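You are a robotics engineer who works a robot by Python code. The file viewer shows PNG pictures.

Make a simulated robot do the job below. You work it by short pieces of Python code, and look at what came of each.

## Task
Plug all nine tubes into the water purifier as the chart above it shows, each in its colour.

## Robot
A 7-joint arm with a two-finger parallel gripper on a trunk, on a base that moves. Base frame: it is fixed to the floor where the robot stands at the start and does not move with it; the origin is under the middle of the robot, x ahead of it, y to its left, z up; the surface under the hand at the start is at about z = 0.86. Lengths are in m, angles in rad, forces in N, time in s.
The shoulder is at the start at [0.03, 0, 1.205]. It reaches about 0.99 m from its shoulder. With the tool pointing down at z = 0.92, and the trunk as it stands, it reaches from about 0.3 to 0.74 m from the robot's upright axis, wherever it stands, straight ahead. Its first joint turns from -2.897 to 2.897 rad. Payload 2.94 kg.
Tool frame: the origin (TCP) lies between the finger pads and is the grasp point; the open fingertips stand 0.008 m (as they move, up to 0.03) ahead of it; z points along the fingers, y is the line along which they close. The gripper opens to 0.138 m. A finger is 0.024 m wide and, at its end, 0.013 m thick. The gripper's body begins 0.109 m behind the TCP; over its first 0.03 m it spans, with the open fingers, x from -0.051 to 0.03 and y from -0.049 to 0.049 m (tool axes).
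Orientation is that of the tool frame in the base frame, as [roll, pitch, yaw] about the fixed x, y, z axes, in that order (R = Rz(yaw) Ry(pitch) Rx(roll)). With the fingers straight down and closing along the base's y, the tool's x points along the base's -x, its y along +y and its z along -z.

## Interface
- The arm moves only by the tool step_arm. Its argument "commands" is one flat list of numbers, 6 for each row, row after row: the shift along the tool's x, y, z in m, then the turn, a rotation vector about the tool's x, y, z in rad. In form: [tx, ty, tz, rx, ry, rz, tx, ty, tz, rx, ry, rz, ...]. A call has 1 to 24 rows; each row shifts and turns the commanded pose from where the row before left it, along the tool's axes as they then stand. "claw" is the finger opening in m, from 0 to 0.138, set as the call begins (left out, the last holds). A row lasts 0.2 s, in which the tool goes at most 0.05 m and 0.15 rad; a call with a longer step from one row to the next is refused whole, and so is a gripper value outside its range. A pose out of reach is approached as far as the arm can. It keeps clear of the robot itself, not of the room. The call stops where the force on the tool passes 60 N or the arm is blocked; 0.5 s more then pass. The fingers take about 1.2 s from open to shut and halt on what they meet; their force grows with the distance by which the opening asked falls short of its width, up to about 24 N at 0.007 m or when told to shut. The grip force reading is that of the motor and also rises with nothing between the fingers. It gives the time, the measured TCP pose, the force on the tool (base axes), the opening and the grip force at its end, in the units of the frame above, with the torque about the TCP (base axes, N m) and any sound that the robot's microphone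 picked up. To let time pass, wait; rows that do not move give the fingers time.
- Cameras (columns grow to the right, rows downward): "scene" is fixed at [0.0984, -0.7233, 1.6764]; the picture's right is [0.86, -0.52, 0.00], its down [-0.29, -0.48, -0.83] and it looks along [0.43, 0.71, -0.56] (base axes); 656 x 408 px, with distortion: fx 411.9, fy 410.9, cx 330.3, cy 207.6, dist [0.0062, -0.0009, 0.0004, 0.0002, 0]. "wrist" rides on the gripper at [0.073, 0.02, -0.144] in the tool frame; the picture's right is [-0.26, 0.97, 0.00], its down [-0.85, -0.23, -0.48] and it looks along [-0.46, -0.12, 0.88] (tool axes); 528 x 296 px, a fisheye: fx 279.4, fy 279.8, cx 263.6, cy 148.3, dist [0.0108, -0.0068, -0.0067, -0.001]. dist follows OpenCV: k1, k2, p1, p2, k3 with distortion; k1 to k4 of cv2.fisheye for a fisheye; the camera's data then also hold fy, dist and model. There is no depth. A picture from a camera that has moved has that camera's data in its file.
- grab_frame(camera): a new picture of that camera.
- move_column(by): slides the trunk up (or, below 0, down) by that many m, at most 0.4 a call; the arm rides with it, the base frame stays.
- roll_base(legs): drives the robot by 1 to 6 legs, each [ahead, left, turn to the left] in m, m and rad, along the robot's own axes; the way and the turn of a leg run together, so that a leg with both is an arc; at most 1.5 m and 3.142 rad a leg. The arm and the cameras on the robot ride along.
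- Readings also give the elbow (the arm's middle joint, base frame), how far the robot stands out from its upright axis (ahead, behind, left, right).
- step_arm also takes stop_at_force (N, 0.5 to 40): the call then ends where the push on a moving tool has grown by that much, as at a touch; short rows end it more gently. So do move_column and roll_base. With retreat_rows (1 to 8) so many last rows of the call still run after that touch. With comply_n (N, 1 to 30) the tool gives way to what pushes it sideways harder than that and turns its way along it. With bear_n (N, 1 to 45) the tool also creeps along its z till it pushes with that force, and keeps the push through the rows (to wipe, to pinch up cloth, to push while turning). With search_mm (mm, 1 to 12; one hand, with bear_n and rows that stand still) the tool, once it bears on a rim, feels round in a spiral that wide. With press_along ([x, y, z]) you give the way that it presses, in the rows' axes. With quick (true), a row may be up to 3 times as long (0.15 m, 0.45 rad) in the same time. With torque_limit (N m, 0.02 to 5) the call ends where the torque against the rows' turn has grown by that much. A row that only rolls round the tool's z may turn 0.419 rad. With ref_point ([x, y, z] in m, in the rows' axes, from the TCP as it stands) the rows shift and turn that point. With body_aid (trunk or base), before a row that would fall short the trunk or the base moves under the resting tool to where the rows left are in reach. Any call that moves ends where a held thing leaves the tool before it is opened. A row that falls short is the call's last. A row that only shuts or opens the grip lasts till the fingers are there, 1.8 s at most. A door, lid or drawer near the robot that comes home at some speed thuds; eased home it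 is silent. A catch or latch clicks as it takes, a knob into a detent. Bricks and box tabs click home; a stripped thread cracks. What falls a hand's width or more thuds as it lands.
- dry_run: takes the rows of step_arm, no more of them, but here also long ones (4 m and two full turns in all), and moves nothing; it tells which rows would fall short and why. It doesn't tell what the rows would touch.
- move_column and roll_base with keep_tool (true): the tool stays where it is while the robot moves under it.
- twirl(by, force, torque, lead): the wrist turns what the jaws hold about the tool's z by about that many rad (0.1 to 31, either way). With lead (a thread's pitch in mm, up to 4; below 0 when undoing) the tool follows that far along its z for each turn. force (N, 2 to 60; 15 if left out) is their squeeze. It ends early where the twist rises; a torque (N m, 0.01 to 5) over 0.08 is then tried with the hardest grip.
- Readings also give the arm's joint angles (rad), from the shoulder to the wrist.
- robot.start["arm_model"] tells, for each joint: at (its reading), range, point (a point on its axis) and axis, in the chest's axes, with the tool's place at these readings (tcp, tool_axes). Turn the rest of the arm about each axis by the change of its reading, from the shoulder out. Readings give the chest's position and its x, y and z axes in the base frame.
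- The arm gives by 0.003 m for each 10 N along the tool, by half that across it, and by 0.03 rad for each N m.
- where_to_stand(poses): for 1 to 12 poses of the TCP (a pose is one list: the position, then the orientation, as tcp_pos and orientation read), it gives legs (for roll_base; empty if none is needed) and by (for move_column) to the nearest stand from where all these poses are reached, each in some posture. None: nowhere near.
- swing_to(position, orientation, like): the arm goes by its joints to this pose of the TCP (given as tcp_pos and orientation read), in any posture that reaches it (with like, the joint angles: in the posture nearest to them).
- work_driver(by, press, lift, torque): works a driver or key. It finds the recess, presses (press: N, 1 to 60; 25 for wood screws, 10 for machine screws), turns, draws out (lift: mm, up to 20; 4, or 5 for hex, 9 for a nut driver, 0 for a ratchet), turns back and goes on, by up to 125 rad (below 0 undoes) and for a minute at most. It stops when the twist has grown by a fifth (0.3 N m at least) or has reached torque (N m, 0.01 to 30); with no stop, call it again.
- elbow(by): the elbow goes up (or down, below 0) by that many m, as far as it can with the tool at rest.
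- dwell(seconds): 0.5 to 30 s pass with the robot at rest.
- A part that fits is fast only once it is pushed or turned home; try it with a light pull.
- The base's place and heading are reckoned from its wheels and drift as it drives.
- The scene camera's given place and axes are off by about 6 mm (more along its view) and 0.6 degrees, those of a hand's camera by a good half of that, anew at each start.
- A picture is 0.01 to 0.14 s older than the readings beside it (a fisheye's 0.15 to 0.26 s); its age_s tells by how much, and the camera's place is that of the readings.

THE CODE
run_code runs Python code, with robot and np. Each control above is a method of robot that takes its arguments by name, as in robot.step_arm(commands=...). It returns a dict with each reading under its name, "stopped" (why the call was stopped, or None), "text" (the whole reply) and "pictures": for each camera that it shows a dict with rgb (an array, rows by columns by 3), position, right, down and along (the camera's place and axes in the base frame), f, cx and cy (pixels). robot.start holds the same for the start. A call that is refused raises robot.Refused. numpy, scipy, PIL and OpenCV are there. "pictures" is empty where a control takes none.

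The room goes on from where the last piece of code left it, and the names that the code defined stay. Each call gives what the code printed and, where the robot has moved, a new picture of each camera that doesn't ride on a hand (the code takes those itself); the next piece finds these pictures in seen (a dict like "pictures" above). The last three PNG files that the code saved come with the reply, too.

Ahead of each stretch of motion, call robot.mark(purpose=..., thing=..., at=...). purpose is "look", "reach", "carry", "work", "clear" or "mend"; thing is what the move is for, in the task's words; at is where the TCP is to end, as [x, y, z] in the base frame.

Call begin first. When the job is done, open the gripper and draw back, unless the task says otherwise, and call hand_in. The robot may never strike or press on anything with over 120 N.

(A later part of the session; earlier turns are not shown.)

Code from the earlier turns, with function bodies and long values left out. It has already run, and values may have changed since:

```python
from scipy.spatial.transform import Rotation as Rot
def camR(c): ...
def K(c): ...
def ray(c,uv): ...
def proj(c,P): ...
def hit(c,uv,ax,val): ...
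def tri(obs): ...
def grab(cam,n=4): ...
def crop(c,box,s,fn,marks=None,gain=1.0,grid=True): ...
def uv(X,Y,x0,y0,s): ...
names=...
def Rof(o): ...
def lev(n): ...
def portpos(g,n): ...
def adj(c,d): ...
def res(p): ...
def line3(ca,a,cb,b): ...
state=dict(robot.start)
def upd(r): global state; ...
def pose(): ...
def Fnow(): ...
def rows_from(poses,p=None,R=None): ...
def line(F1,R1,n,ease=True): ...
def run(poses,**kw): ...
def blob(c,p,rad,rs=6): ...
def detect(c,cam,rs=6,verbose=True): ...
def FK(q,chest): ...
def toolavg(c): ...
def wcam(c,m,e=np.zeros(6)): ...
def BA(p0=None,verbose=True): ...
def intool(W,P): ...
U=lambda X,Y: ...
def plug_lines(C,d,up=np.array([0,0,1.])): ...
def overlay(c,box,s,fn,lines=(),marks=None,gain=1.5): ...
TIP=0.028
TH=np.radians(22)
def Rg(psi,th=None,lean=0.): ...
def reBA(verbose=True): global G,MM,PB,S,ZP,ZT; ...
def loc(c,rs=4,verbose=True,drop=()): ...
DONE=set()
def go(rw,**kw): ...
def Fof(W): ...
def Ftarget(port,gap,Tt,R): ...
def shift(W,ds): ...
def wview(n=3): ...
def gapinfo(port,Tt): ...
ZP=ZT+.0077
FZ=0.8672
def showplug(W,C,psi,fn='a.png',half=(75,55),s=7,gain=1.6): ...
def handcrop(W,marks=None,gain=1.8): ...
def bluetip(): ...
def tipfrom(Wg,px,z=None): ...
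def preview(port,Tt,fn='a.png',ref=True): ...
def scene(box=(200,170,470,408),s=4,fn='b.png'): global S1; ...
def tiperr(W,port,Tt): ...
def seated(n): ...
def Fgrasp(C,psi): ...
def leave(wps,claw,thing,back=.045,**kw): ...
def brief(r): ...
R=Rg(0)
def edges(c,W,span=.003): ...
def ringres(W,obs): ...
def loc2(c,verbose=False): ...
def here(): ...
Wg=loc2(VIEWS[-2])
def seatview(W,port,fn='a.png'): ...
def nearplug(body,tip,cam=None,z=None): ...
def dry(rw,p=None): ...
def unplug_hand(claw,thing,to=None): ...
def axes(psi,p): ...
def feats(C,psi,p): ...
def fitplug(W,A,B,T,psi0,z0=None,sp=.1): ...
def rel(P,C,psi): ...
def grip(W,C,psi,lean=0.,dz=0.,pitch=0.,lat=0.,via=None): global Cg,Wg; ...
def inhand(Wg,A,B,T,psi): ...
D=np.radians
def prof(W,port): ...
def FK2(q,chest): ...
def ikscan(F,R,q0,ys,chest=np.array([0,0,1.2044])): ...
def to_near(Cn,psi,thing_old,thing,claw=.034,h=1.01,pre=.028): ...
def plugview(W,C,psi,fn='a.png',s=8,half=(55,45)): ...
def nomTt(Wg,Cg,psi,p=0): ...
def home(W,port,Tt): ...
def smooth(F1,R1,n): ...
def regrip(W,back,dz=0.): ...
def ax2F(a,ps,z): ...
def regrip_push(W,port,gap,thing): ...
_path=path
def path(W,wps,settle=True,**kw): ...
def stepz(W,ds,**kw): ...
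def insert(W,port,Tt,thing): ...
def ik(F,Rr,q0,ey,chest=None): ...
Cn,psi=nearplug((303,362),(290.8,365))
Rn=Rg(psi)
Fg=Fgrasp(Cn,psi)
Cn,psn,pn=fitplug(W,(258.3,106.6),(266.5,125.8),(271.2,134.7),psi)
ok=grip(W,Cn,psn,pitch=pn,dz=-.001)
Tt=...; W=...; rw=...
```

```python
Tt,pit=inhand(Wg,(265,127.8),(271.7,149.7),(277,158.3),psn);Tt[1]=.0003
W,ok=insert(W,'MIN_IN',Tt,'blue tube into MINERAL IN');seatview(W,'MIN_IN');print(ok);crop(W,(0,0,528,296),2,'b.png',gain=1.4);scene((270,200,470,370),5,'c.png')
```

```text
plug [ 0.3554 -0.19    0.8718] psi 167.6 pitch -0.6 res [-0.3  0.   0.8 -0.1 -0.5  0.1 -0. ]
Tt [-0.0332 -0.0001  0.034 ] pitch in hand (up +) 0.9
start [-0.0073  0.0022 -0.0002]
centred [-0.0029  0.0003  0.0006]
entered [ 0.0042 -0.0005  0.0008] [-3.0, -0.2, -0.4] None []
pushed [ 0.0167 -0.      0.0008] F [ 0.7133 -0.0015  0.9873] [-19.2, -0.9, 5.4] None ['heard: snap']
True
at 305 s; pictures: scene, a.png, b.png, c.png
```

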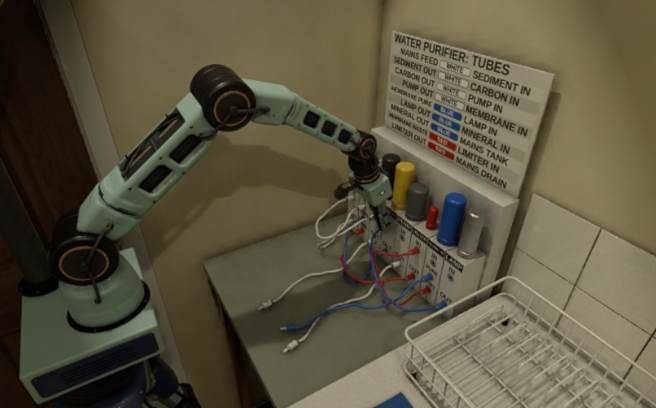

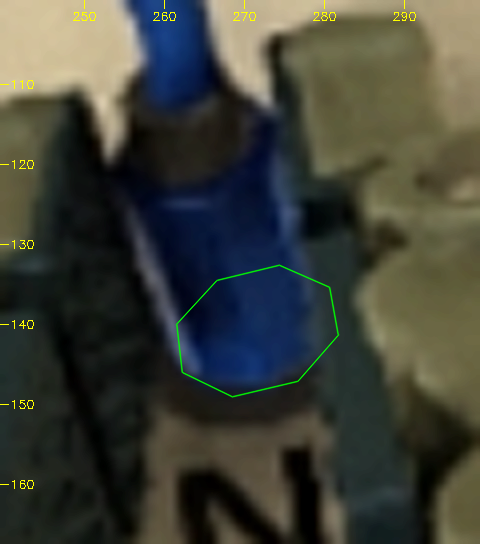

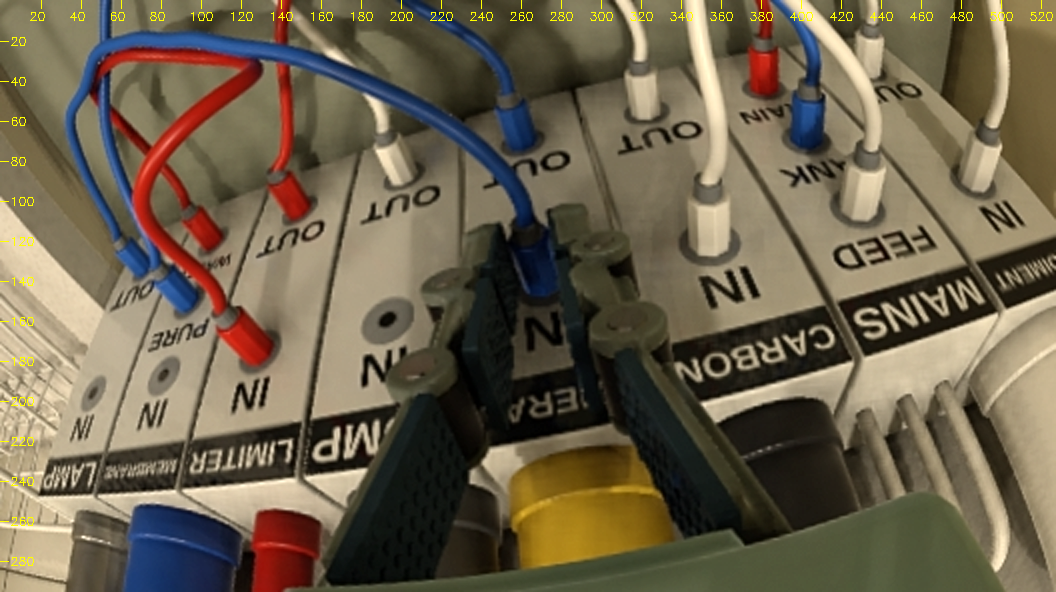

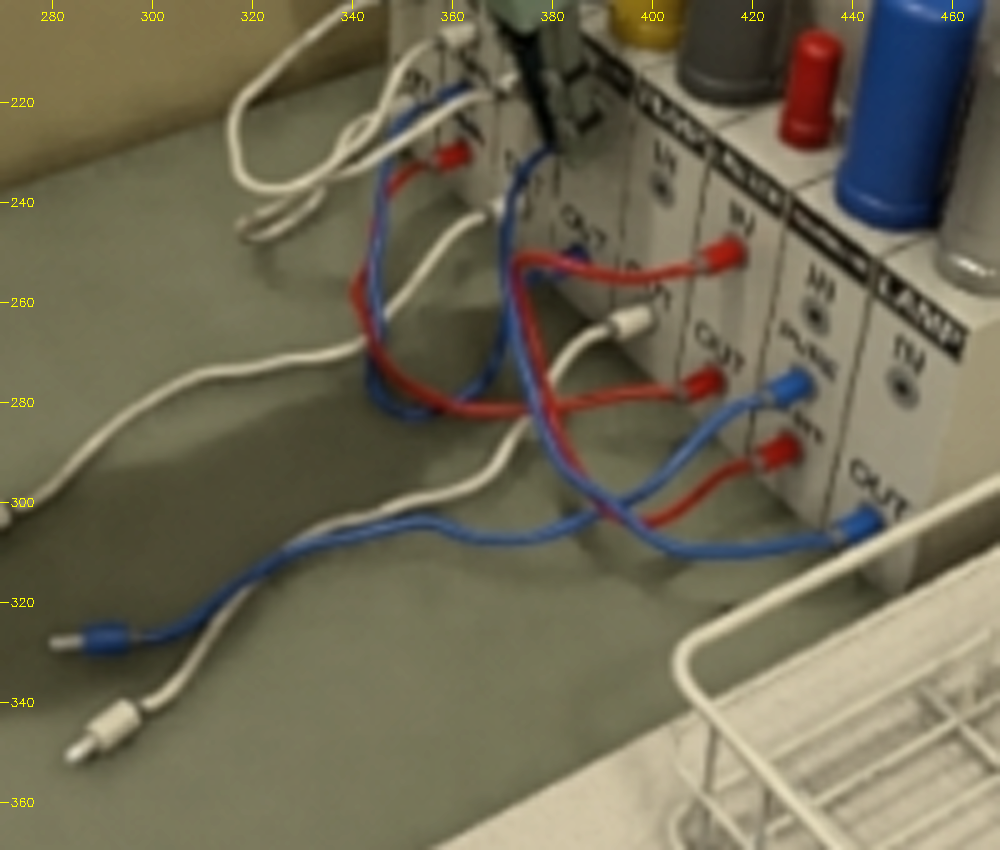

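```python
DONE.add('MIN_IN')
Cn,ps=nearplug((290.8,327.3),(279.6,328.2));psi=ps-2*np.pi+D(3);Rn=Rg(psi);Fg=Fgrasp(Cn,psi)
ikscan(Fg,Rn,[-.3,.7,0,1.9,0,.8,3.0],[.05,.1,.15])
r=unplug_hand(.034,'blue tube',((.655,-.02,1.075),Rg(-.2)))
robot.mark(purpose='reach',thing='blue tube, loose plug',at=(Fg-TIP*Rn[:,2]).tolist())
rw=_path(None,[((.50,-.12,1.06),Rg(psi*.55)),(Fg-.07*Rn[:,2],Rg(psi+.12)),(Fg-.028*Rn[:,2],Rn)],w=.148);dry(rw)
r=go(rw[:-6])
if r['elbow'][1]<.13:
    r=go(np.vstack([rw[-6:],np.zeros(6)]))
    W=here();print(Fof(W)-Fg);plugview(W,Cn,ps,s=7,half=(60,45))
```

```text
[ 0.3745 -0.0894  0.8717] [ 0.3498 -0.078   0.8717] 155.1257079755345 0.027288970428793125
0.05 [-0.24  0.91 -0.67  1.88  0.64  1.02  2.71] err 0.0 wrist [ 0.483 -0.133  1.145]
0.1 [-0.4   1.05 -0.91  1.88  0.86  1.15  2.55] err 0.0 wrist [ 0.483 -0.133  1.145]
0.15 [-0.54  1.26 -1.15  1.88  1.08  1.36  2.4 ] err 0.0 wrist [ 0.483 -0.133  1.145]
t 306.4 stop: None | F [ 0.6561 -0.021   1.072 ] f [0.3, 0.1, 0.1] open 0.0338 q [0.086, 0.478, 0.115, 1.669, -0.225, 0.607, 0.361] elbow [0.224, -0.015, 1.5111] []
13 every row is in reach
t 310.6 stop: None | F [ 0.4407 -0.112   1.0022] f [0.2, 1.1, -0.2] open 0.0338 q [-0.223, 0.667, -0.515, 1.667, 0.119, 1.211, 2.515] elbow [0.2734, 0.0368, 1.4691] []
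t 312.2 stop: None | F [ 0.3864 -0.0937  0.8936] f [-0.8, 0.0, -0.1] open 0.0338 q [-0.127, 0.82, -0.536, 1.845, 0.471, 1.028, 2.843] elbow [0.3116, 0.0198, 1.4311] []
[ 0.0084 -0.0038  0.0258]
predicted A,B,T [[263.7, 107.1], [269.1, 127.8], [271.9, 136.9]]
at 312 s; pictures: scene, a.png
```

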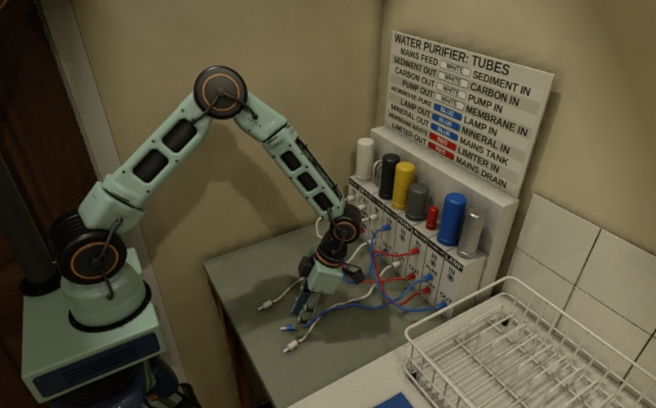

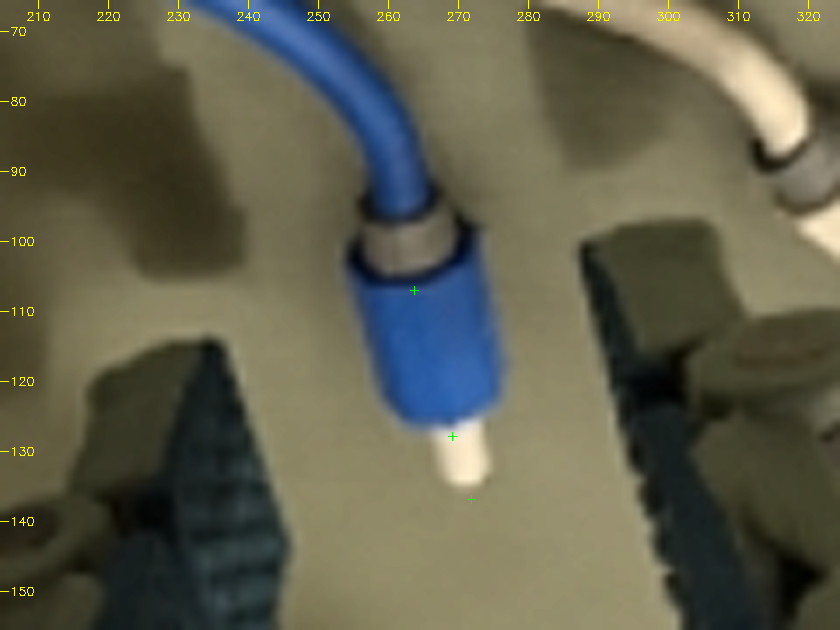

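```python
Cn,psn,pn=fitplug(W,(263.7,106.3),(268.8,126),(271.3,135),psi)
ok=grip(W,Cn,psn,pitch=pn,dz=-.001);print(state['joint angles'],Rot.from_matrix(Wg['Rt']@Rg(psn,TH+pn).T).as_rotvec())
if ok:
    Tt=nomTt(Wg,Cg,psn,pn);Ft=Ftarget('LAMP_IN',.009,Tt,R)
    robot.mark(purpose='carry',thing='blue tube to LAMP IN',at=(Ft-TIP*R[:,2]).tolist())
    rw=path(Wg,[((.385,-.10,.92),Rg(psn+.28)),((.425,-.17,.99),Rg(D(-138))),((.505,-.235,1.03),Rg(D(-86))),((.605,-.25,1.03),Rg(D(-34))),(Ft+[-.02,-.002,.008],R),(Ft,R)],w=.148);print(len(rw))
    r=go(rw[:-4]) if len(rw)>24 else go(rw)
    if len(rw)>24 and not r['stopped']: r=go(rw[-4:])
    W=preview('LAMP_IN',Tt);scene((270,200,470,370),4)
```

```text
plug [ 0.3762 -0.0904  0.8721] psi -205.4 pitch -2.3 res [-0.  -0.2 -0.   0.3  0.  -0.2 -0.2]
down None [0.5, 0.0, -0.3] [ 0.001   0.0004 -0.001 ]
gripped 0.0147 [0.6, 0.1, -0.3] F-Fg [ 0.0016  0.0004 -0.0012] (0, 0)
[-0.14, 0.84, -0.545, 1.916, 0.565, 0.918, 2.82] [ 0.0017 -0.0046 -0.0012]
28
t 319.9 stop: None | F [ 0.6415 -0.2452  1.0132] f [0.2, 1.0, 0.1] open 0.0147 q [0.585, 0.663, 0.239, 1.557, -0.124, 0.559, -0.117] elbow [0.2419, -0.1322, 1.4662] []
t 321.0 stop: None | F [ 0.6862 -0.2394  0.9881] f [0.1, -0.1, -0.6] open 0.0147 q [0.618, 0.824, 0.332, 1.356, -0.145, 0.634, -0.328] elbow [0.2714, -0.1547, 1.4242] []
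tip-port [-0.0102  0.0016  0.0019] 2 ports; tool dev [-0.0039 -0.0022 -0.003 ]
at 321 s; pictures: scene, a.png, b.png
```

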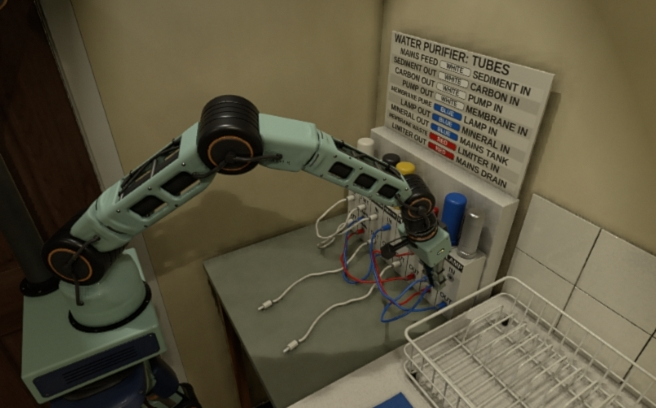

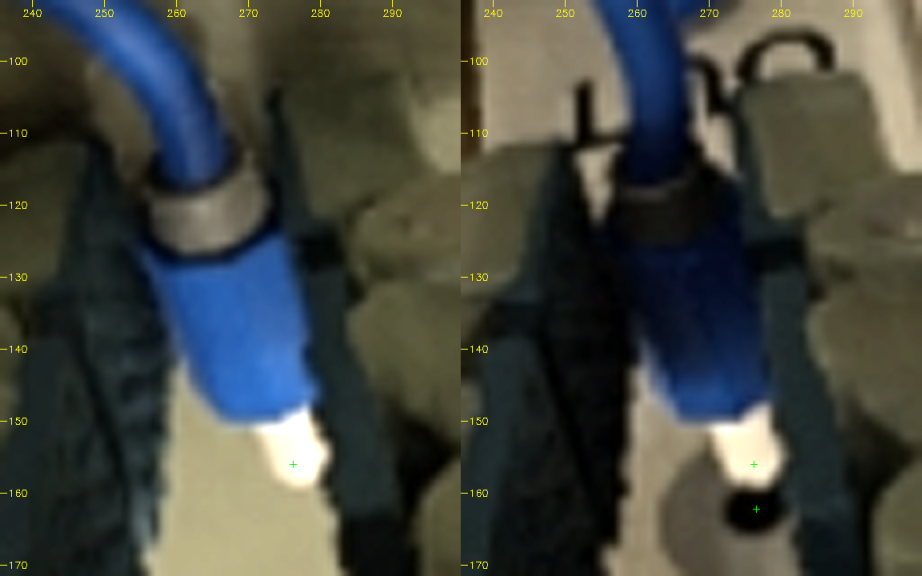

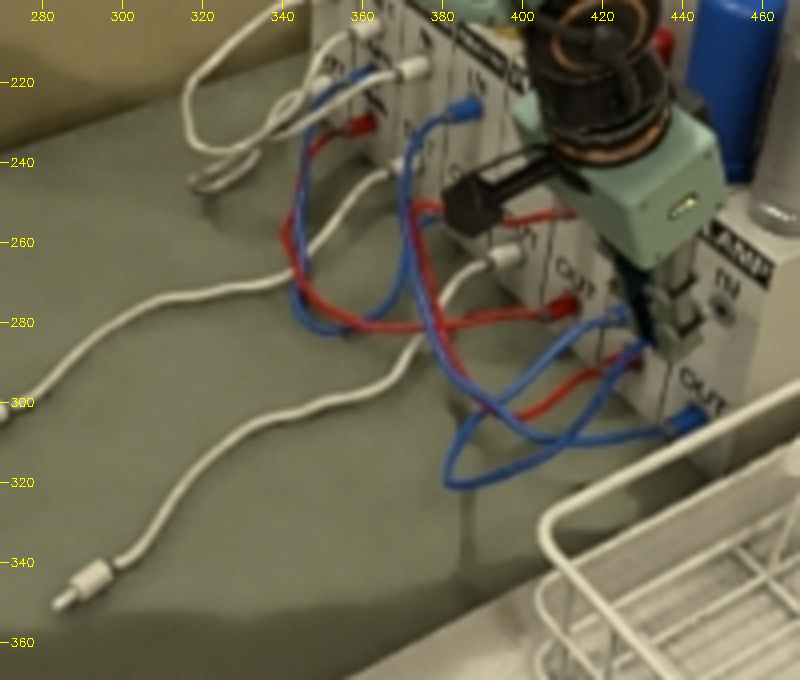

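```python
Tt,pit=inhand(Wg,(265,128),(271.8,150.2),(277,159.3),psn);Tt[1]=-.0002
W,ok=insert(W,'LAMP_IN',Tt,'blue tube into LAMP IN');seatview(W,'LAMP_IN');print(ok);crop(W,(0,0,528,296),2,'b.png',gain=1.4);scene((240,280,340,370),7,'c.png')
```

```text
plug [ 0.3756 -0.0889  0.8718] psi -205.6 pitch -0.5 res [-0.3 -0.   0.7  0.  -0.4  0.  -0. ]
Tt [-0.0338 -0.0002  0.0335] pitch in hand (up +) 2.0
start [-0.0094  0.0014  0.0022]
centred [-0.0067 -0.0008  0.0005]
entered [ 0.0053 -0.0003  0.0001] [-4.9, -0.2, 1.3] None []
pushed [ 0.0179 -0.0006  0.0003] F [ 0.7145 -0.2418  0.986 ] [-15.7, 0.8, 2.7] None ['heard: snap']
True
at 325 s; pictures: scene, a.png, b.png, c.png
```

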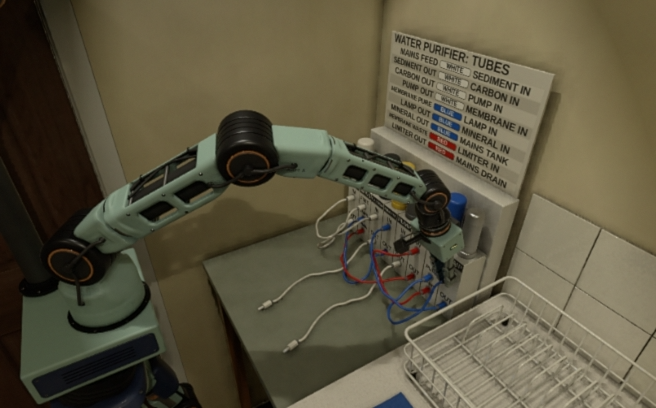

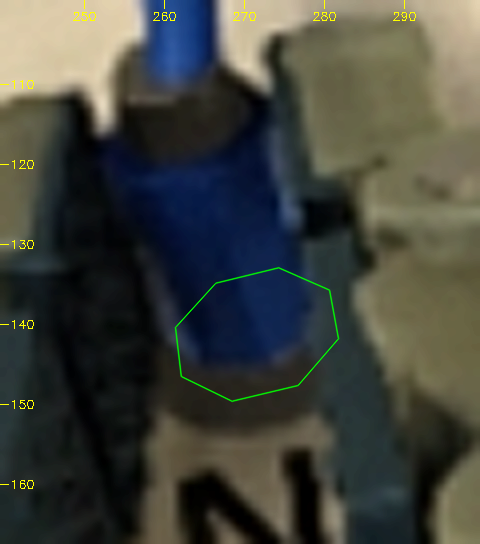

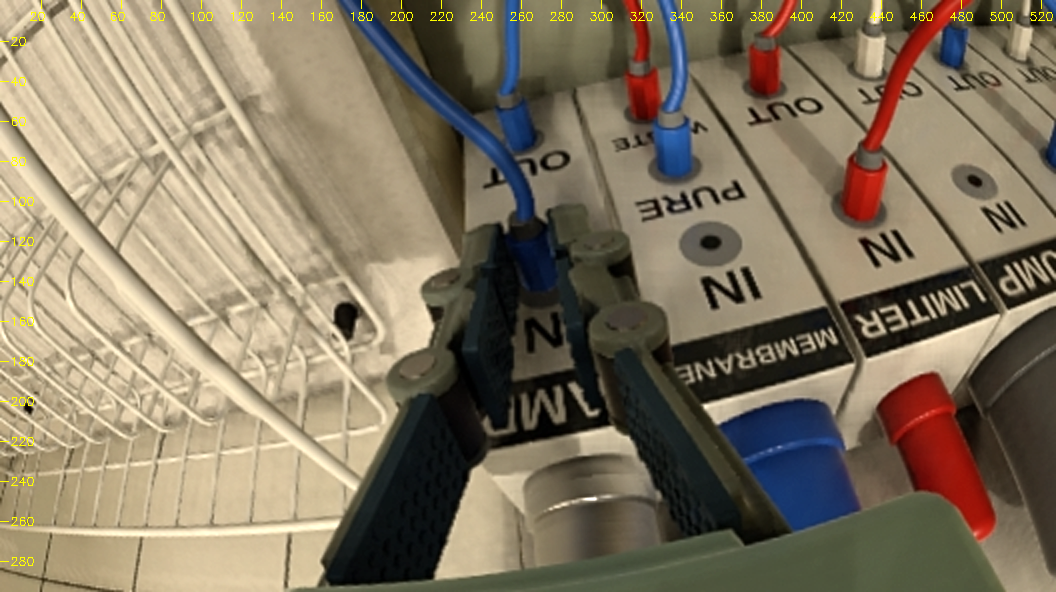

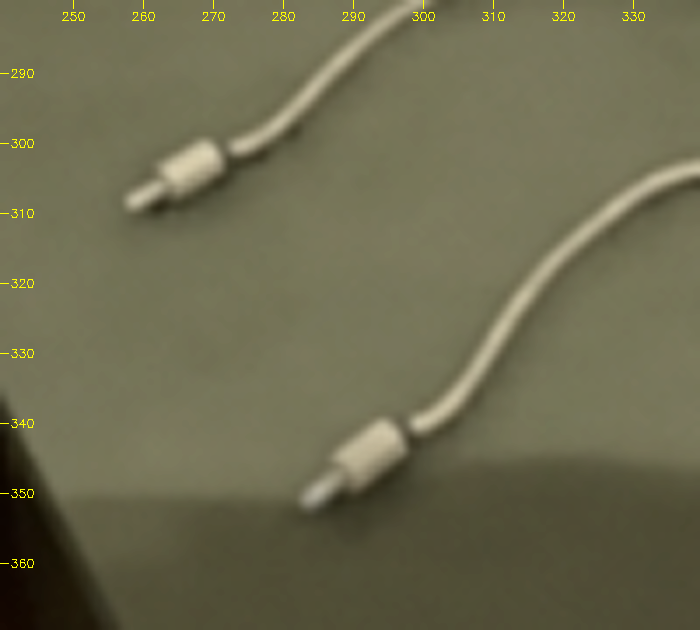

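```python
W=regrip_push(W,'LAMP_IN',.0025,'blue tube into LAMP IN')
```

```text
regripped [ 0.0015 -0.0001 -0.0022] 0.0149 [-0.4, 0.0, -0.3]
t 327.9 stop: stopped in row 4: the force on the tool changed by as much as was asked; the commanded pose now lies on the row's line, as far along as the tool got | F [ 0.7128 -0.242   0.9855] f [-6.8, -0.2, 3.8] open 0.0149 q [0.579, 0.906, 0.321, 1.204, -0.147, 0.705, -0.332] elbow [0.2905, -0.1573, 1.4004] []
[ 0.7143 -0.2417  0.9848]
at 328 s; pictures: scene, a.png
```

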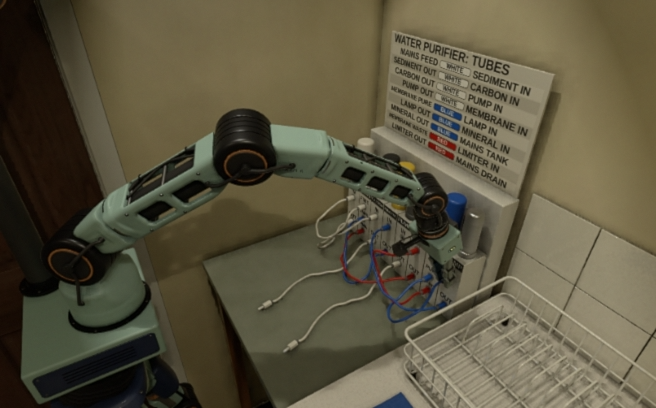

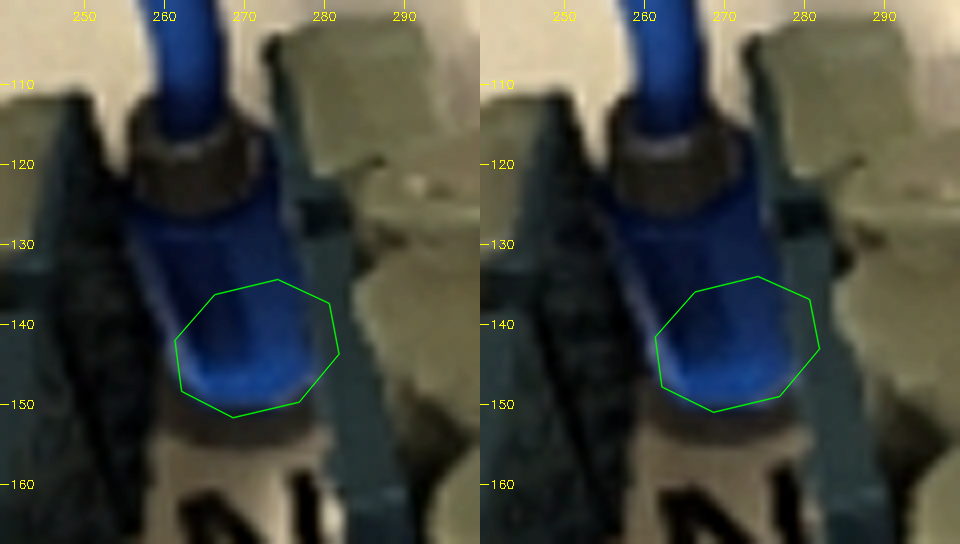

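```python
DONE.add('LAMP_IN')
Cn,psi=nearplug((292.4,344.6),(282.7,351.8));Rn=Rg(psi);Fg=Fgrasp(Cn,psi)
r=unplug_hand(.034,'blue tube',((.655,-.232,1.065),Rg(-.12)))
robot.mark(purpose='reach',thing='white tube, loose plug',at=(Fg-TIP*Rn[:,2]).tolist())
rw=path(None,[((.50,-.19,1.05),Rg(psi*.55)),(Fg-.07*Rn[:,2],Rg(psi+.1)),(Fg-.028*Rn[:,2],Rn)],w=.148);dry(rw)
r=go(rw);W=here();print(Fof(W)-Fg);plugview(W,Cn,psi,s=7,half=(45,40))
```

```text
[ 0.355  -0.1372  0.8717] [ 0.3268 -0.1437  0.8717] -167.0194717990815 0.028930316906506534
t 329.9 stop: None | F [ 0.6516 -0.2307  1.0643] f [0.4, 0.1, 0.1] open 0.0338 q [0.614, 0.602, 0.3, 1.515, -0.099, 0.649, -0.211] elbow [0.2248, -0.1221, 1.4839] []
22 every row is in reach
t 334.4 stop: None | F [ 0.3679 -0.1307  0.8921] f [0.4, -0.4, -0.7] open 0.0338 q [-0.154, 0.77, -0.482, 1.918, 0.187, 0.883, 2.508] elbow [0.3032, 0.0251, 1.4447] []
[0.01   0.0041 0.0247]
predicted A,B,T [[266.3, 109.0], [273.1, 129.1], [276.6, 137.8]]
at 334 s; pictures: scene, a.png
```

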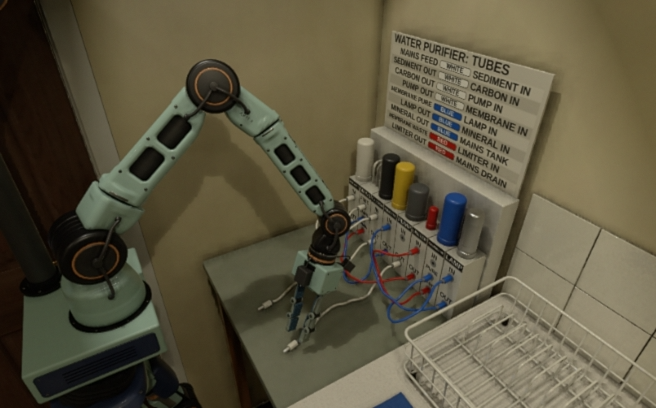

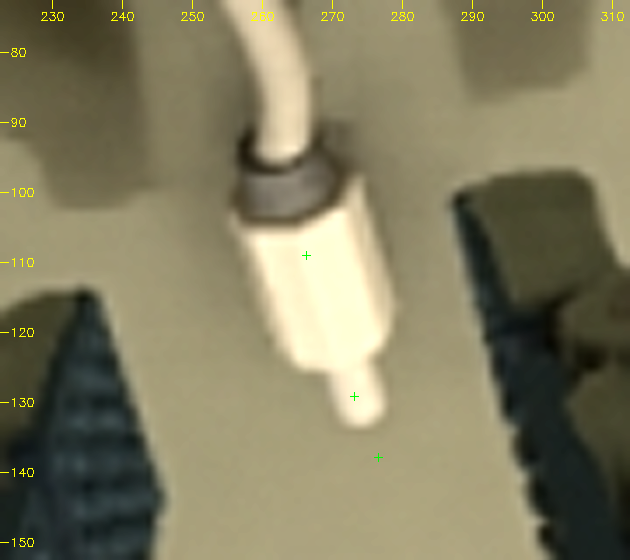

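```python
def Fgrasp(C,psi):
    d=np.array([np.cos(psi),np.sin(psi),0]);F=np.array(C,float)-.0027*d;F[2]=FZ+(C[2]-ZP);return F
Cn,psn,pn=fitplug(W,(264.8,104.8),(271,124.8),(274.5,133.5),psi)
ok=grip(W,Cn,psn,pitch=pn,dz=-.001)
if ok:
    Tt=nomTt(Wg,Cg,psn,pn);Ft=Ftarget('MEM_IN',.009,Tt,R)
    robot.mark(purpose='carry',thing='white tube to MEMBRANE IN',at=(Ft-TIP*R[:,2]).tolist())
    rw=path(Wg,[((.372,-.14,.92),Rg(psn+.2)),((.44,-.175,1.005),Rg(D(-114))),((.53,-.195,1.05),Rg(D(-70))),((.625,-.19,1.045),Rg(D(-24))),(Ft+[-.014,-.002,.016],R),(Ft,R)],w=.148);print(len(rw))
    r=go(rw);W=preview('MEM_IN',Tt);scene((270,200,470,370),4)
```

```text
plug [ 0.3601 -0.1358  0.8721] psi -168.0 pitch -2.1 res [-0.1 -0.1  0.2  0.1 -0.1 -0.1 -0.1]
down None [0.3, -0.9, 0.1] [-0.0008 -0.0007  0.0017]
gripped 0.0148 [-0.5, 0.2, 0.1] F-Fg [-0.0002 -0.0014  0.0011] (0, 0)
24
t 341.9 stop: None | F [ 0.6907 -0.1802  0.9886] f [-0.6, -1.4, 1.5] open 0.0148 q [0.517, 0.775, 0.305, 1.443, -0.166, 0.579, -0.213] elbow [0.2727, -0.1278, 1.4376] []
tip-port [-0.0097  0.0001  0.0009] 1 ports; tool dev [-0.0041 -0.0047 -0.0017]
at 345 s; pictures: scene, a.png, b.png
```

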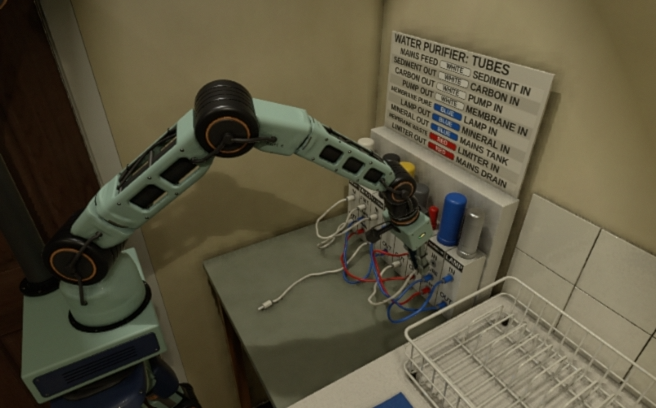

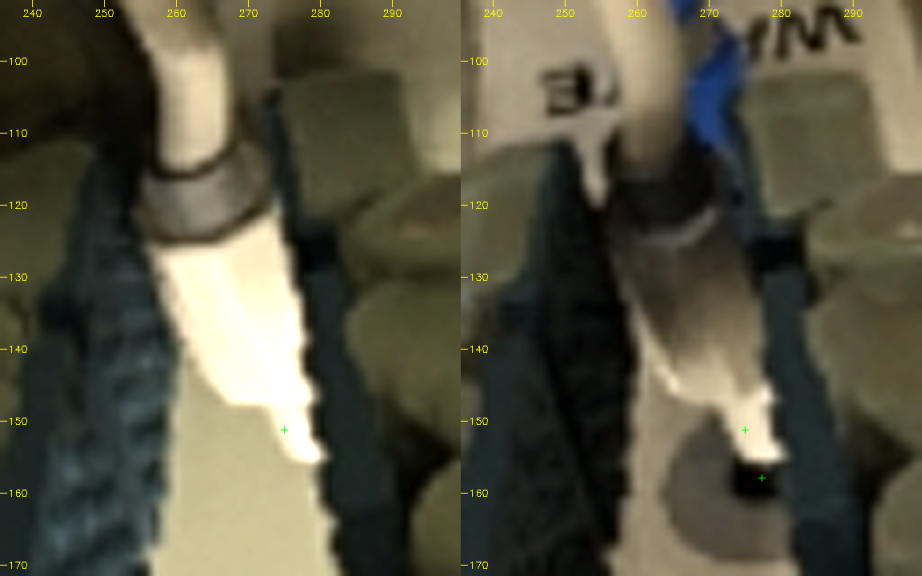

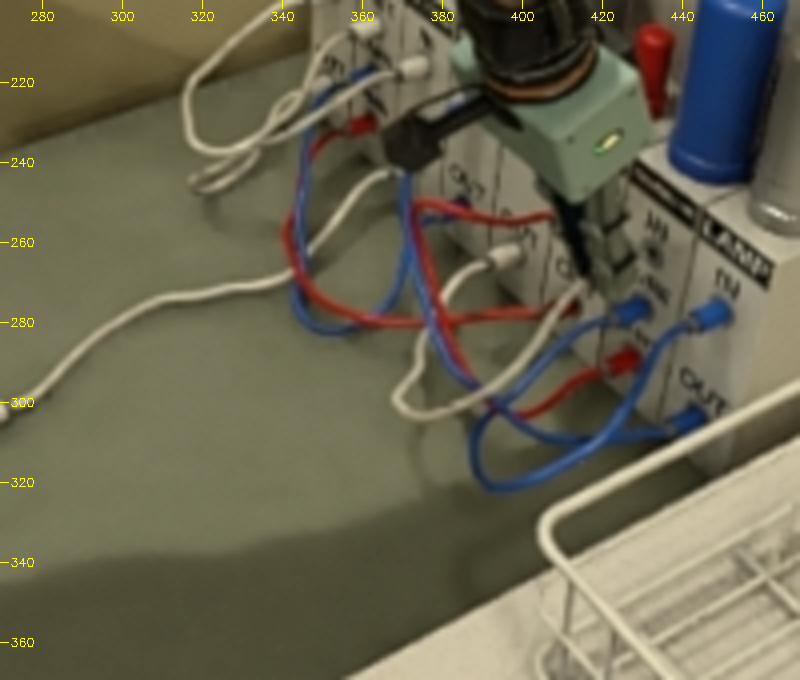

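```python
Tt,pit=inhand(Wg,(264.5,125),(272,147.7),(277.8,156),psn);Tt[1]=.0009
W,ok=insert(W,'MEM_IN',Tt,'white tube into MEMBRANE IN');seatview(W,'MEM_IN');print(ok)
```

```text
plug [ 0.3567 -0.138   0.8718] psi -166.7 pitch -0.5 res [-0.3  0.2  0.8 -0.5 -0.5  0.3 -0. ]
Tt [-0.0326  0.0008  0.0356] pitch in hand (up +) 1.8
start [-0.0063  0.001   0.0013]
centred [-0.0027 -0.0001 -0.0001]
entered [ 0.0052 -0.0002 -0.    ] [-6.5, -0.6, 0.1] None []
pushed [ 0.0112  0.0002 -0.0001] F [ 0.7081 -0.1821  0.988 ] [-20.9, 1.1, 5.6] None ['heard: snap']
False
at 351 s; pictures: scene, a.png
```

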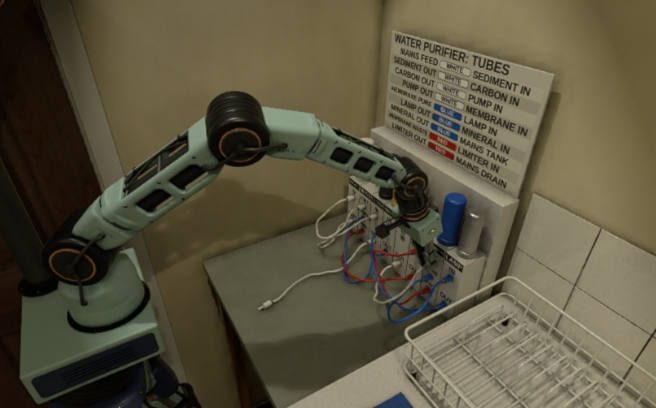

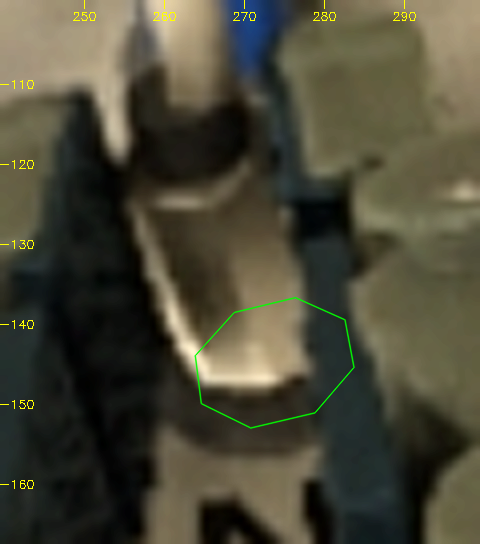

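```python
print(W['view']['e'],Fnow(),state['wrist_torque'])
r=upd(robot.dwell(seconds=.5));print(r['text'].split('\n')[3:7],Fnow())
W=here();print(W['view']['e'],Fof(W));seatview(W,'MEM_IN');
```

```text
[-0.0032 -0.0004 -0.0009  0.0015  0.0013  0.0001] [ 0.7115 -0.182   0.9889] [0.0, 0.54, -0.01]
['contact_force: [-19.6, 0.3, 5.0]', 'mean force: [-20.32, 0.98, 4.55]', 'wrist_torque: [-0.02, 0.5, 0.02]', 'opening: 0.0148'] [ 0.7116 -0.1819  0.9888]
[ 0.0009 -0.0001 -0.0005  0.0001 -0.0007 -0.0003] [ 0.7119 -0.1819  0.989 ]
at 352 s; pictures: scene, a.png
```

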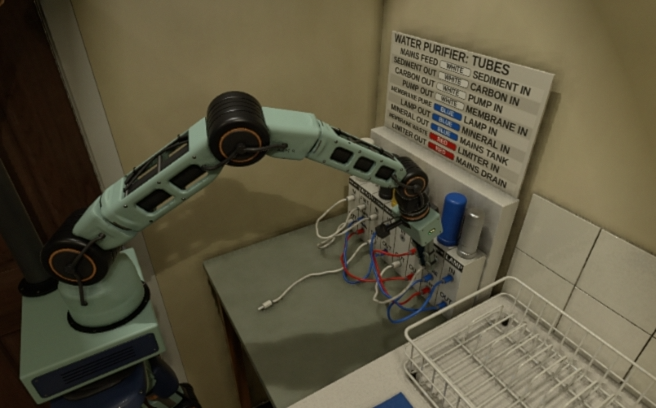

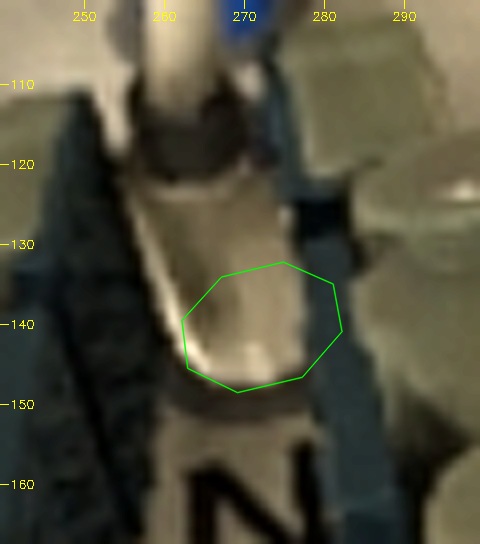

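```python
DONE.add('MEM_IN')
Cn,psi=nearplug((267,303.5),(257.5,308.7));Rn=Rg(psi);Fg=Fgrasp(Cn,psi)
r=unplug_hand(.034,'white tube',((.66,-.18,1.075),Rg(-.12)))
robot.mark(purpose='reach',thing='white tube, loose plug',at=(Fg-TIP*Rn[:,2]).tolist())
rw=_path(None,[((.50,-.13,1.06),Rg(psi*.55)),(Fg-.07*Rn[:,2]+[0,-.02,0],Rg(psi+.1)),(Fg-.028*Rn[:,2],Rn)],w=.148);dry(rw)
r=go(rw[:-4])
if r['elbow'][1]<.155:
    r=go(np.vstack([rw[-4:],np.zeros(6)]))
    W=here();print(Fof(W)-Fg);plugview(W,Cn,psi,s=7,half=(45,40))
```

```text
[0.356  0.0123 0.8717] [0.3278 0.0082 0.8717] -171.7962243000241 0.02850665597422875
t 353.4 stop: None | F [ 0.6568 -0.1793  1.0726] f [-1.0, 0.0, 0.2] open 0.0336 q [0.536, 0.567, 0.312, 1.548, -0.152, 0.653, -0.084] elbow [0.2242, -0.105, 1.4895] []
22 every row is in reach
t 357.5 stop: None | F [ 0.4098 -0.0325  0.9742] f [-0.5, 0.3, -0.2] open 0.0336 q [-0.337, 0.586, -0.363, 1.861, 0.007, 1.059, 2.608] elbow [0.2477, 0.0629, 1.4887] []
t 358.9 stop: None | F [0.3711 0.0137 0.8932] f [-0.1, 0.1, 0.7] open 0.0336 q [-0.379, 0.724, -0.387, 1.953, 0.274, 0.913, 2.812] elbow [0.2778, 0.087, 1.4536] []
[0.0129 0.0006 0.0259]
predicted A,B,T [[262.6, 109.9], [269.5, 130.1], [273.2, 138.9]]
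at 359 s; pictures: scene, a.png
```

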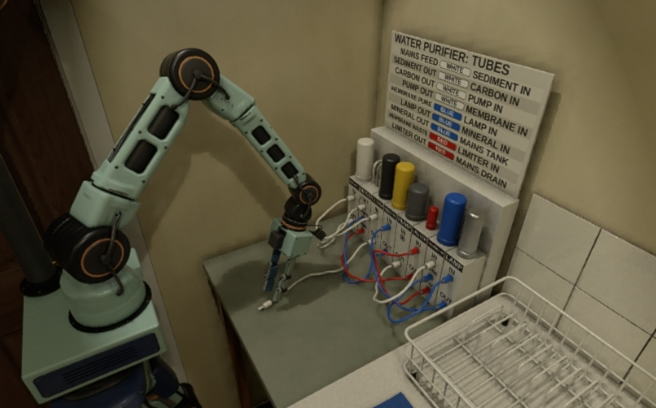

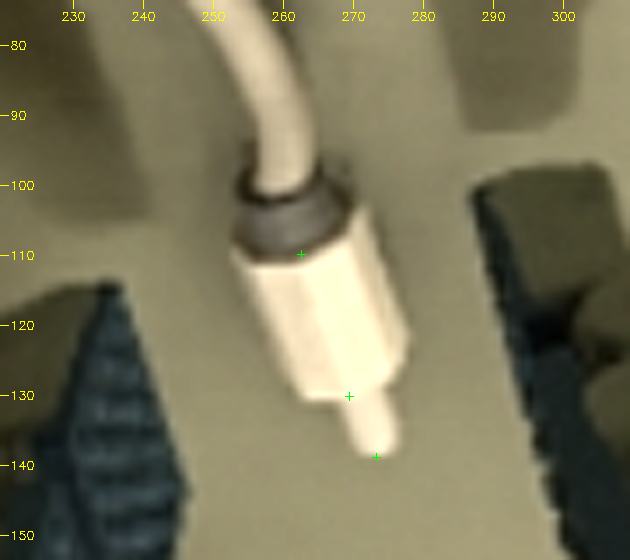

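```python
Cn,psn,pn=fitplug(W,(262.0,110.4),(269.5,130.3),(273.8,139),psi)
ok=grip(W,Cn,psn,pitch=pn,dz=-.001)
if ok:
    Tt=nomTt(Wg,Cg,psn,pn);Ft=Ftarget('PUMP_IN',.010,Tt,R)
    robot.mark(purpose='carry',thing='white tube to PUMP IN',at=(Ft-TIP*R[:,2]).tolist())
    rw=path(Wg,[((.37,.008,.92),Rg(psn+.22)),((.44,-.035,1.0),Rg(D(-114))),((.53,-.06,1.04),Rg(D(-70))),((.625,-.06,1.04),Rg(D(-24))),(Ft+[-.012,0,.018],R),(Ft,R)],w=.148);print(len(rw))
    r=go(rw);W=preview('PUMP_IN',Tt);scene((290,190,470,340),5)
```

```text
plug [0.3557 0.0125 0.8717] psi -170.4 pitch -0.0 res [-0.  -0.   0.1  0.  -0.  -0.  -0. ]
down None [0.8, -0.1, 0.0] [-0.0012 -0.0006  0.0003]
gripped 0.0147 [-0.1, 0.1, 0.0] F-Fg [ 0.     -0.0009 -0.0001] (0, 0)
24
t 366.4 stop: None | F [ 0.6894 -0.0601  0.9882] f [0.2, -0.4, -0.4] open 0.0147 q [0.286, 0.707, 0.255, 1.559, -0.237, 0.518, 0.061] elbow [0.2804, -0.0673, 1.4571] []
tip-port [-0.0107  0.0016  0.0007] 0 ports; tool dev [0.0012 0.     0.0002]
at 366 s; pictures: scene, a.png, b.png
```

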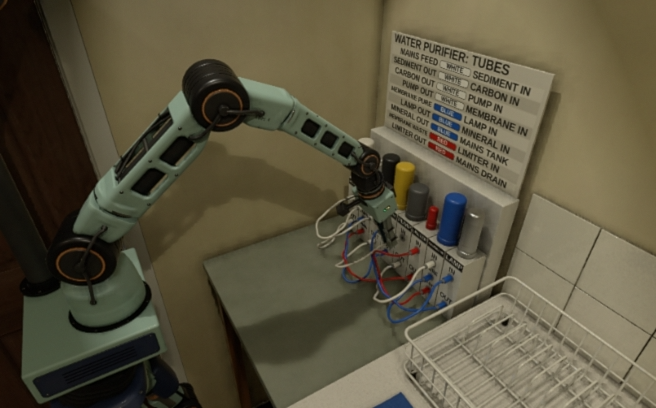

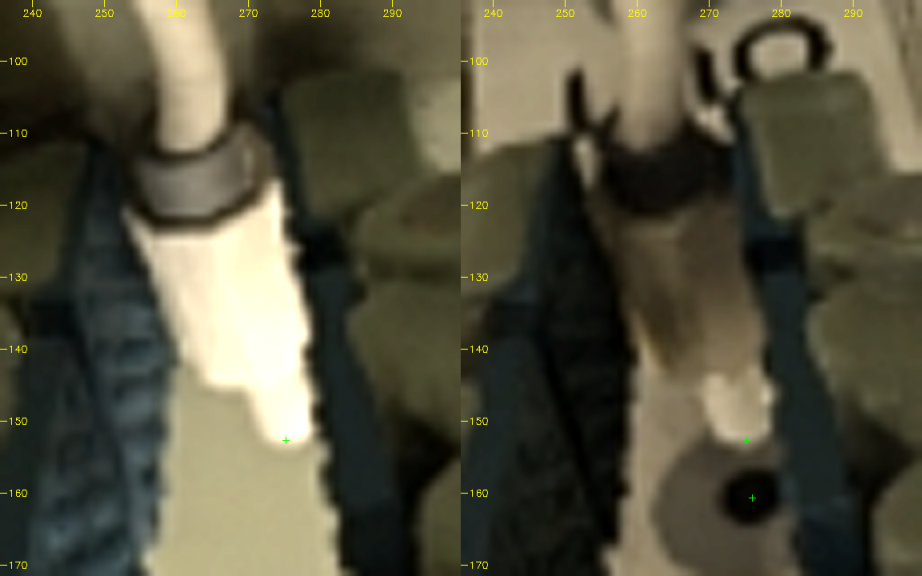

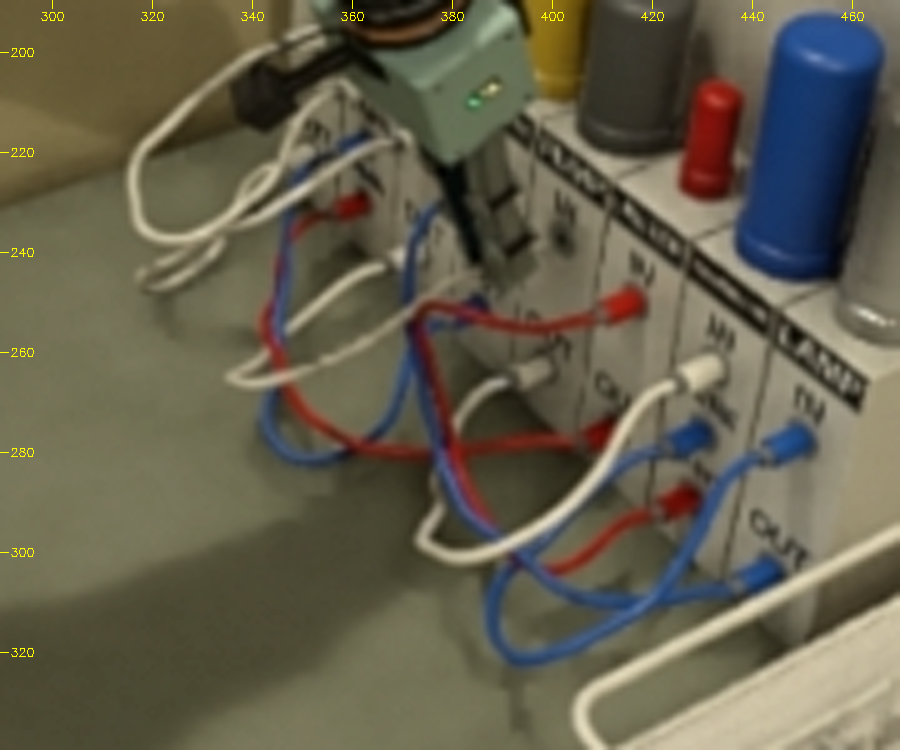

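```python
Tt,pit=inhand(Wg,(263.5,123),(270.3,145.2),(275.3,153.7),psn);Tt[1]=-.0003;print(W['nobs'])
W,ok=insert(W,'PUMP_IN',Tt,'white tube into PUMP IN');print(ok,W['view']['e'],W['nobs']);seatview(W,'PUMP_IN');
```

```text
plug [0.3566 0.0119 0.8718] psi -170.9 pitch -0.4 res [-0.3  0.   0.7 -0.1 -0.4  0.1 -0. ]
Tt [-0.029  -0.0003  0.0337] pitch in hand (up +) -0.4
(0, 95)
start [-0.0118  0.0013  0.0004]
centred [-0.008  -0.0007  0.0004]
entered [ 0.004  -0.0004 -0.0007] [-4.9, -0.8, 0.7] None []
pushed [ 0.0146 -0.0005  0.0002] F [ 0.7153 -0.0614  0.9879] [-21.9, -0.6, 6.5] None []
False [-0.0006  0.0008 -0.0004  0.0006 -0.0004 -0.0014] (0, 75)
at 370 s; pictures: scene, a.png
```

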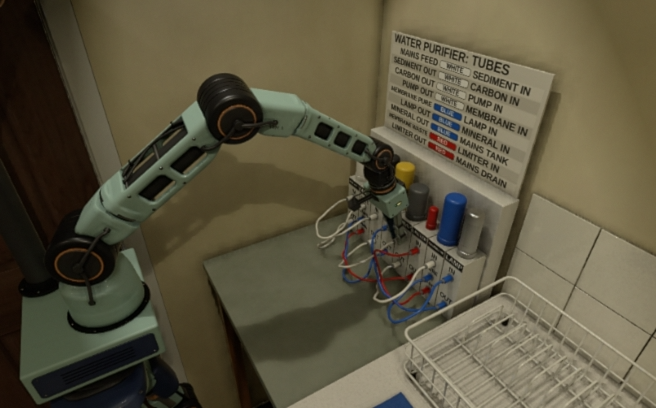

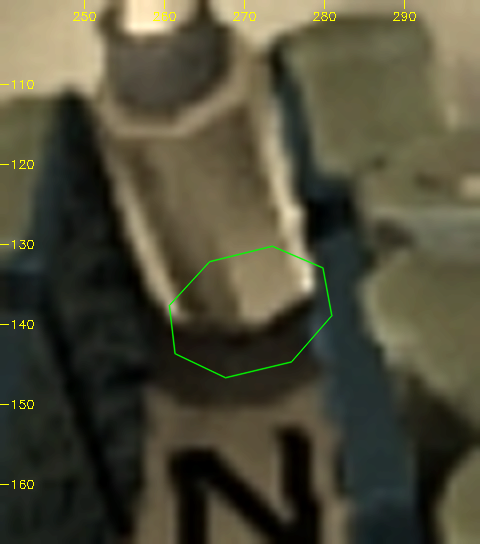

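```python
W=regrip_push(W,'PUMP_IN',.0048,'white tube into PUMP IN')
```

```text
regripped [ 0.002   0.0002 -0.0018] 0.015 [0.5, -2.1, -0.2]
t 372.6 stop: None | F [ 0.7163 -0.0609  0.9854] f [-21.4, -0.4, 3.5] open 0.015 q [0.29, 0.789, 0.281, 1.424, -0.269, 0.578, 0.065] elbow [0.3019, -0.0698, 1.4348] ['heard: snap']
[ 0.7166 -0.0614  0.985 ]
at 373 s; pictures: scene, a.png
```

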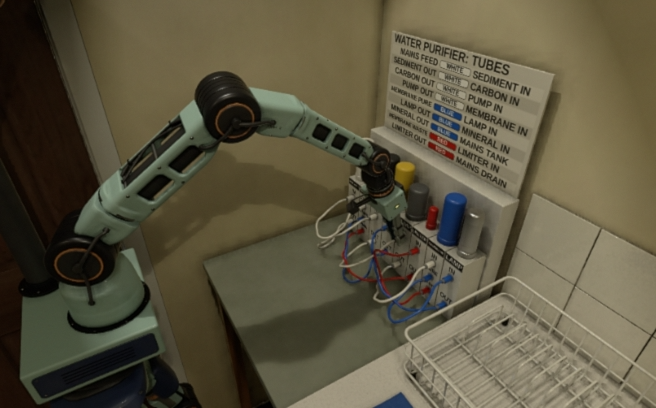

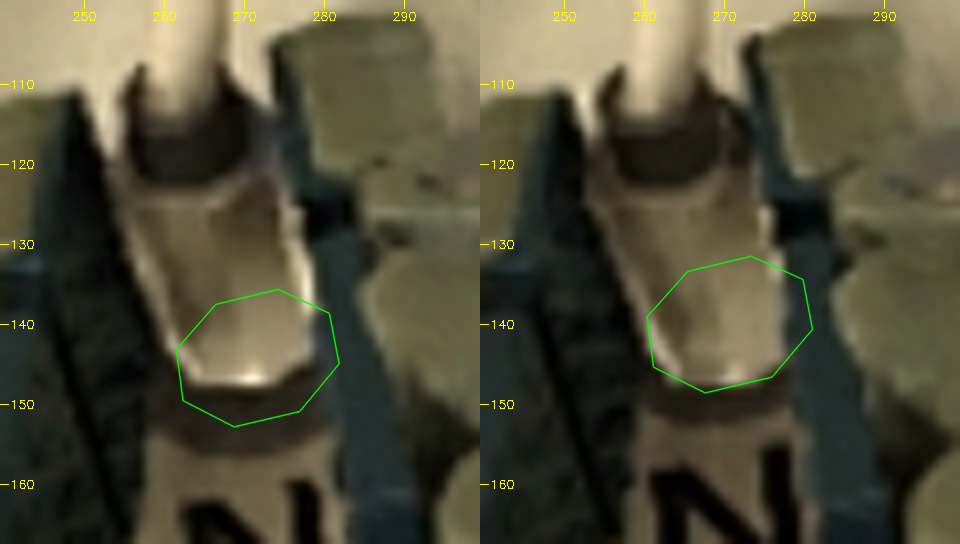

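```python
DONE.add('PUMP_IN')
r=unplug_hand(.034,'white tube',((.672,-.058,1.075),R))
Fe=np.array([.60,-.03,1.13]);Re=Rg(0,D(20))
robot.mark(purpose='clear',thing='water purifier',at=(Fe-TIP*Re[:,2]).tolist())
r=go(path(None,[(Fe,Re)],v=.02),claw=.138)
r=upd(robot.dwell(seconds=1.5));print(r['opening'])
c=wview(8);W=loc2(c);print(W['nobs'],c['e'])
ls=[]
for n in names: ls+=seated(n)
crop(W,(100,20,440,230),5,'a.png',gain=1.4);overlay(W,(100,20,440,230),5,'b.png',ls,gain=1.4);scene((300,160,480,340),6,'c.png')
```

```text
t 374.6 stop: None | F [ 0.6696 -0.0563  1.0758] f [0.4, 0.0, 1.3] open 0.0334 q [0.347, 0.531, 0.326, 1.599, -0.206, 0.637, 0.047] elbow [0.2289, -0.0625, 1.5003] []
t 376.4 stop: None | F [ 0.5989 -0.0306  1.1282] f [-0.6, 0.7, -0.3] open 0.1381 q [0.358, 0.314, 0.358, 1.742, -0.145, 0.756, 0.056] elbow [0.1675, -0.0399, 1.5379] []
0.1381
(0, 6) [0. 0. 0. 0. 0. 0.]
at 378 s; pictures: scene, a.png, b.png, c.png
```

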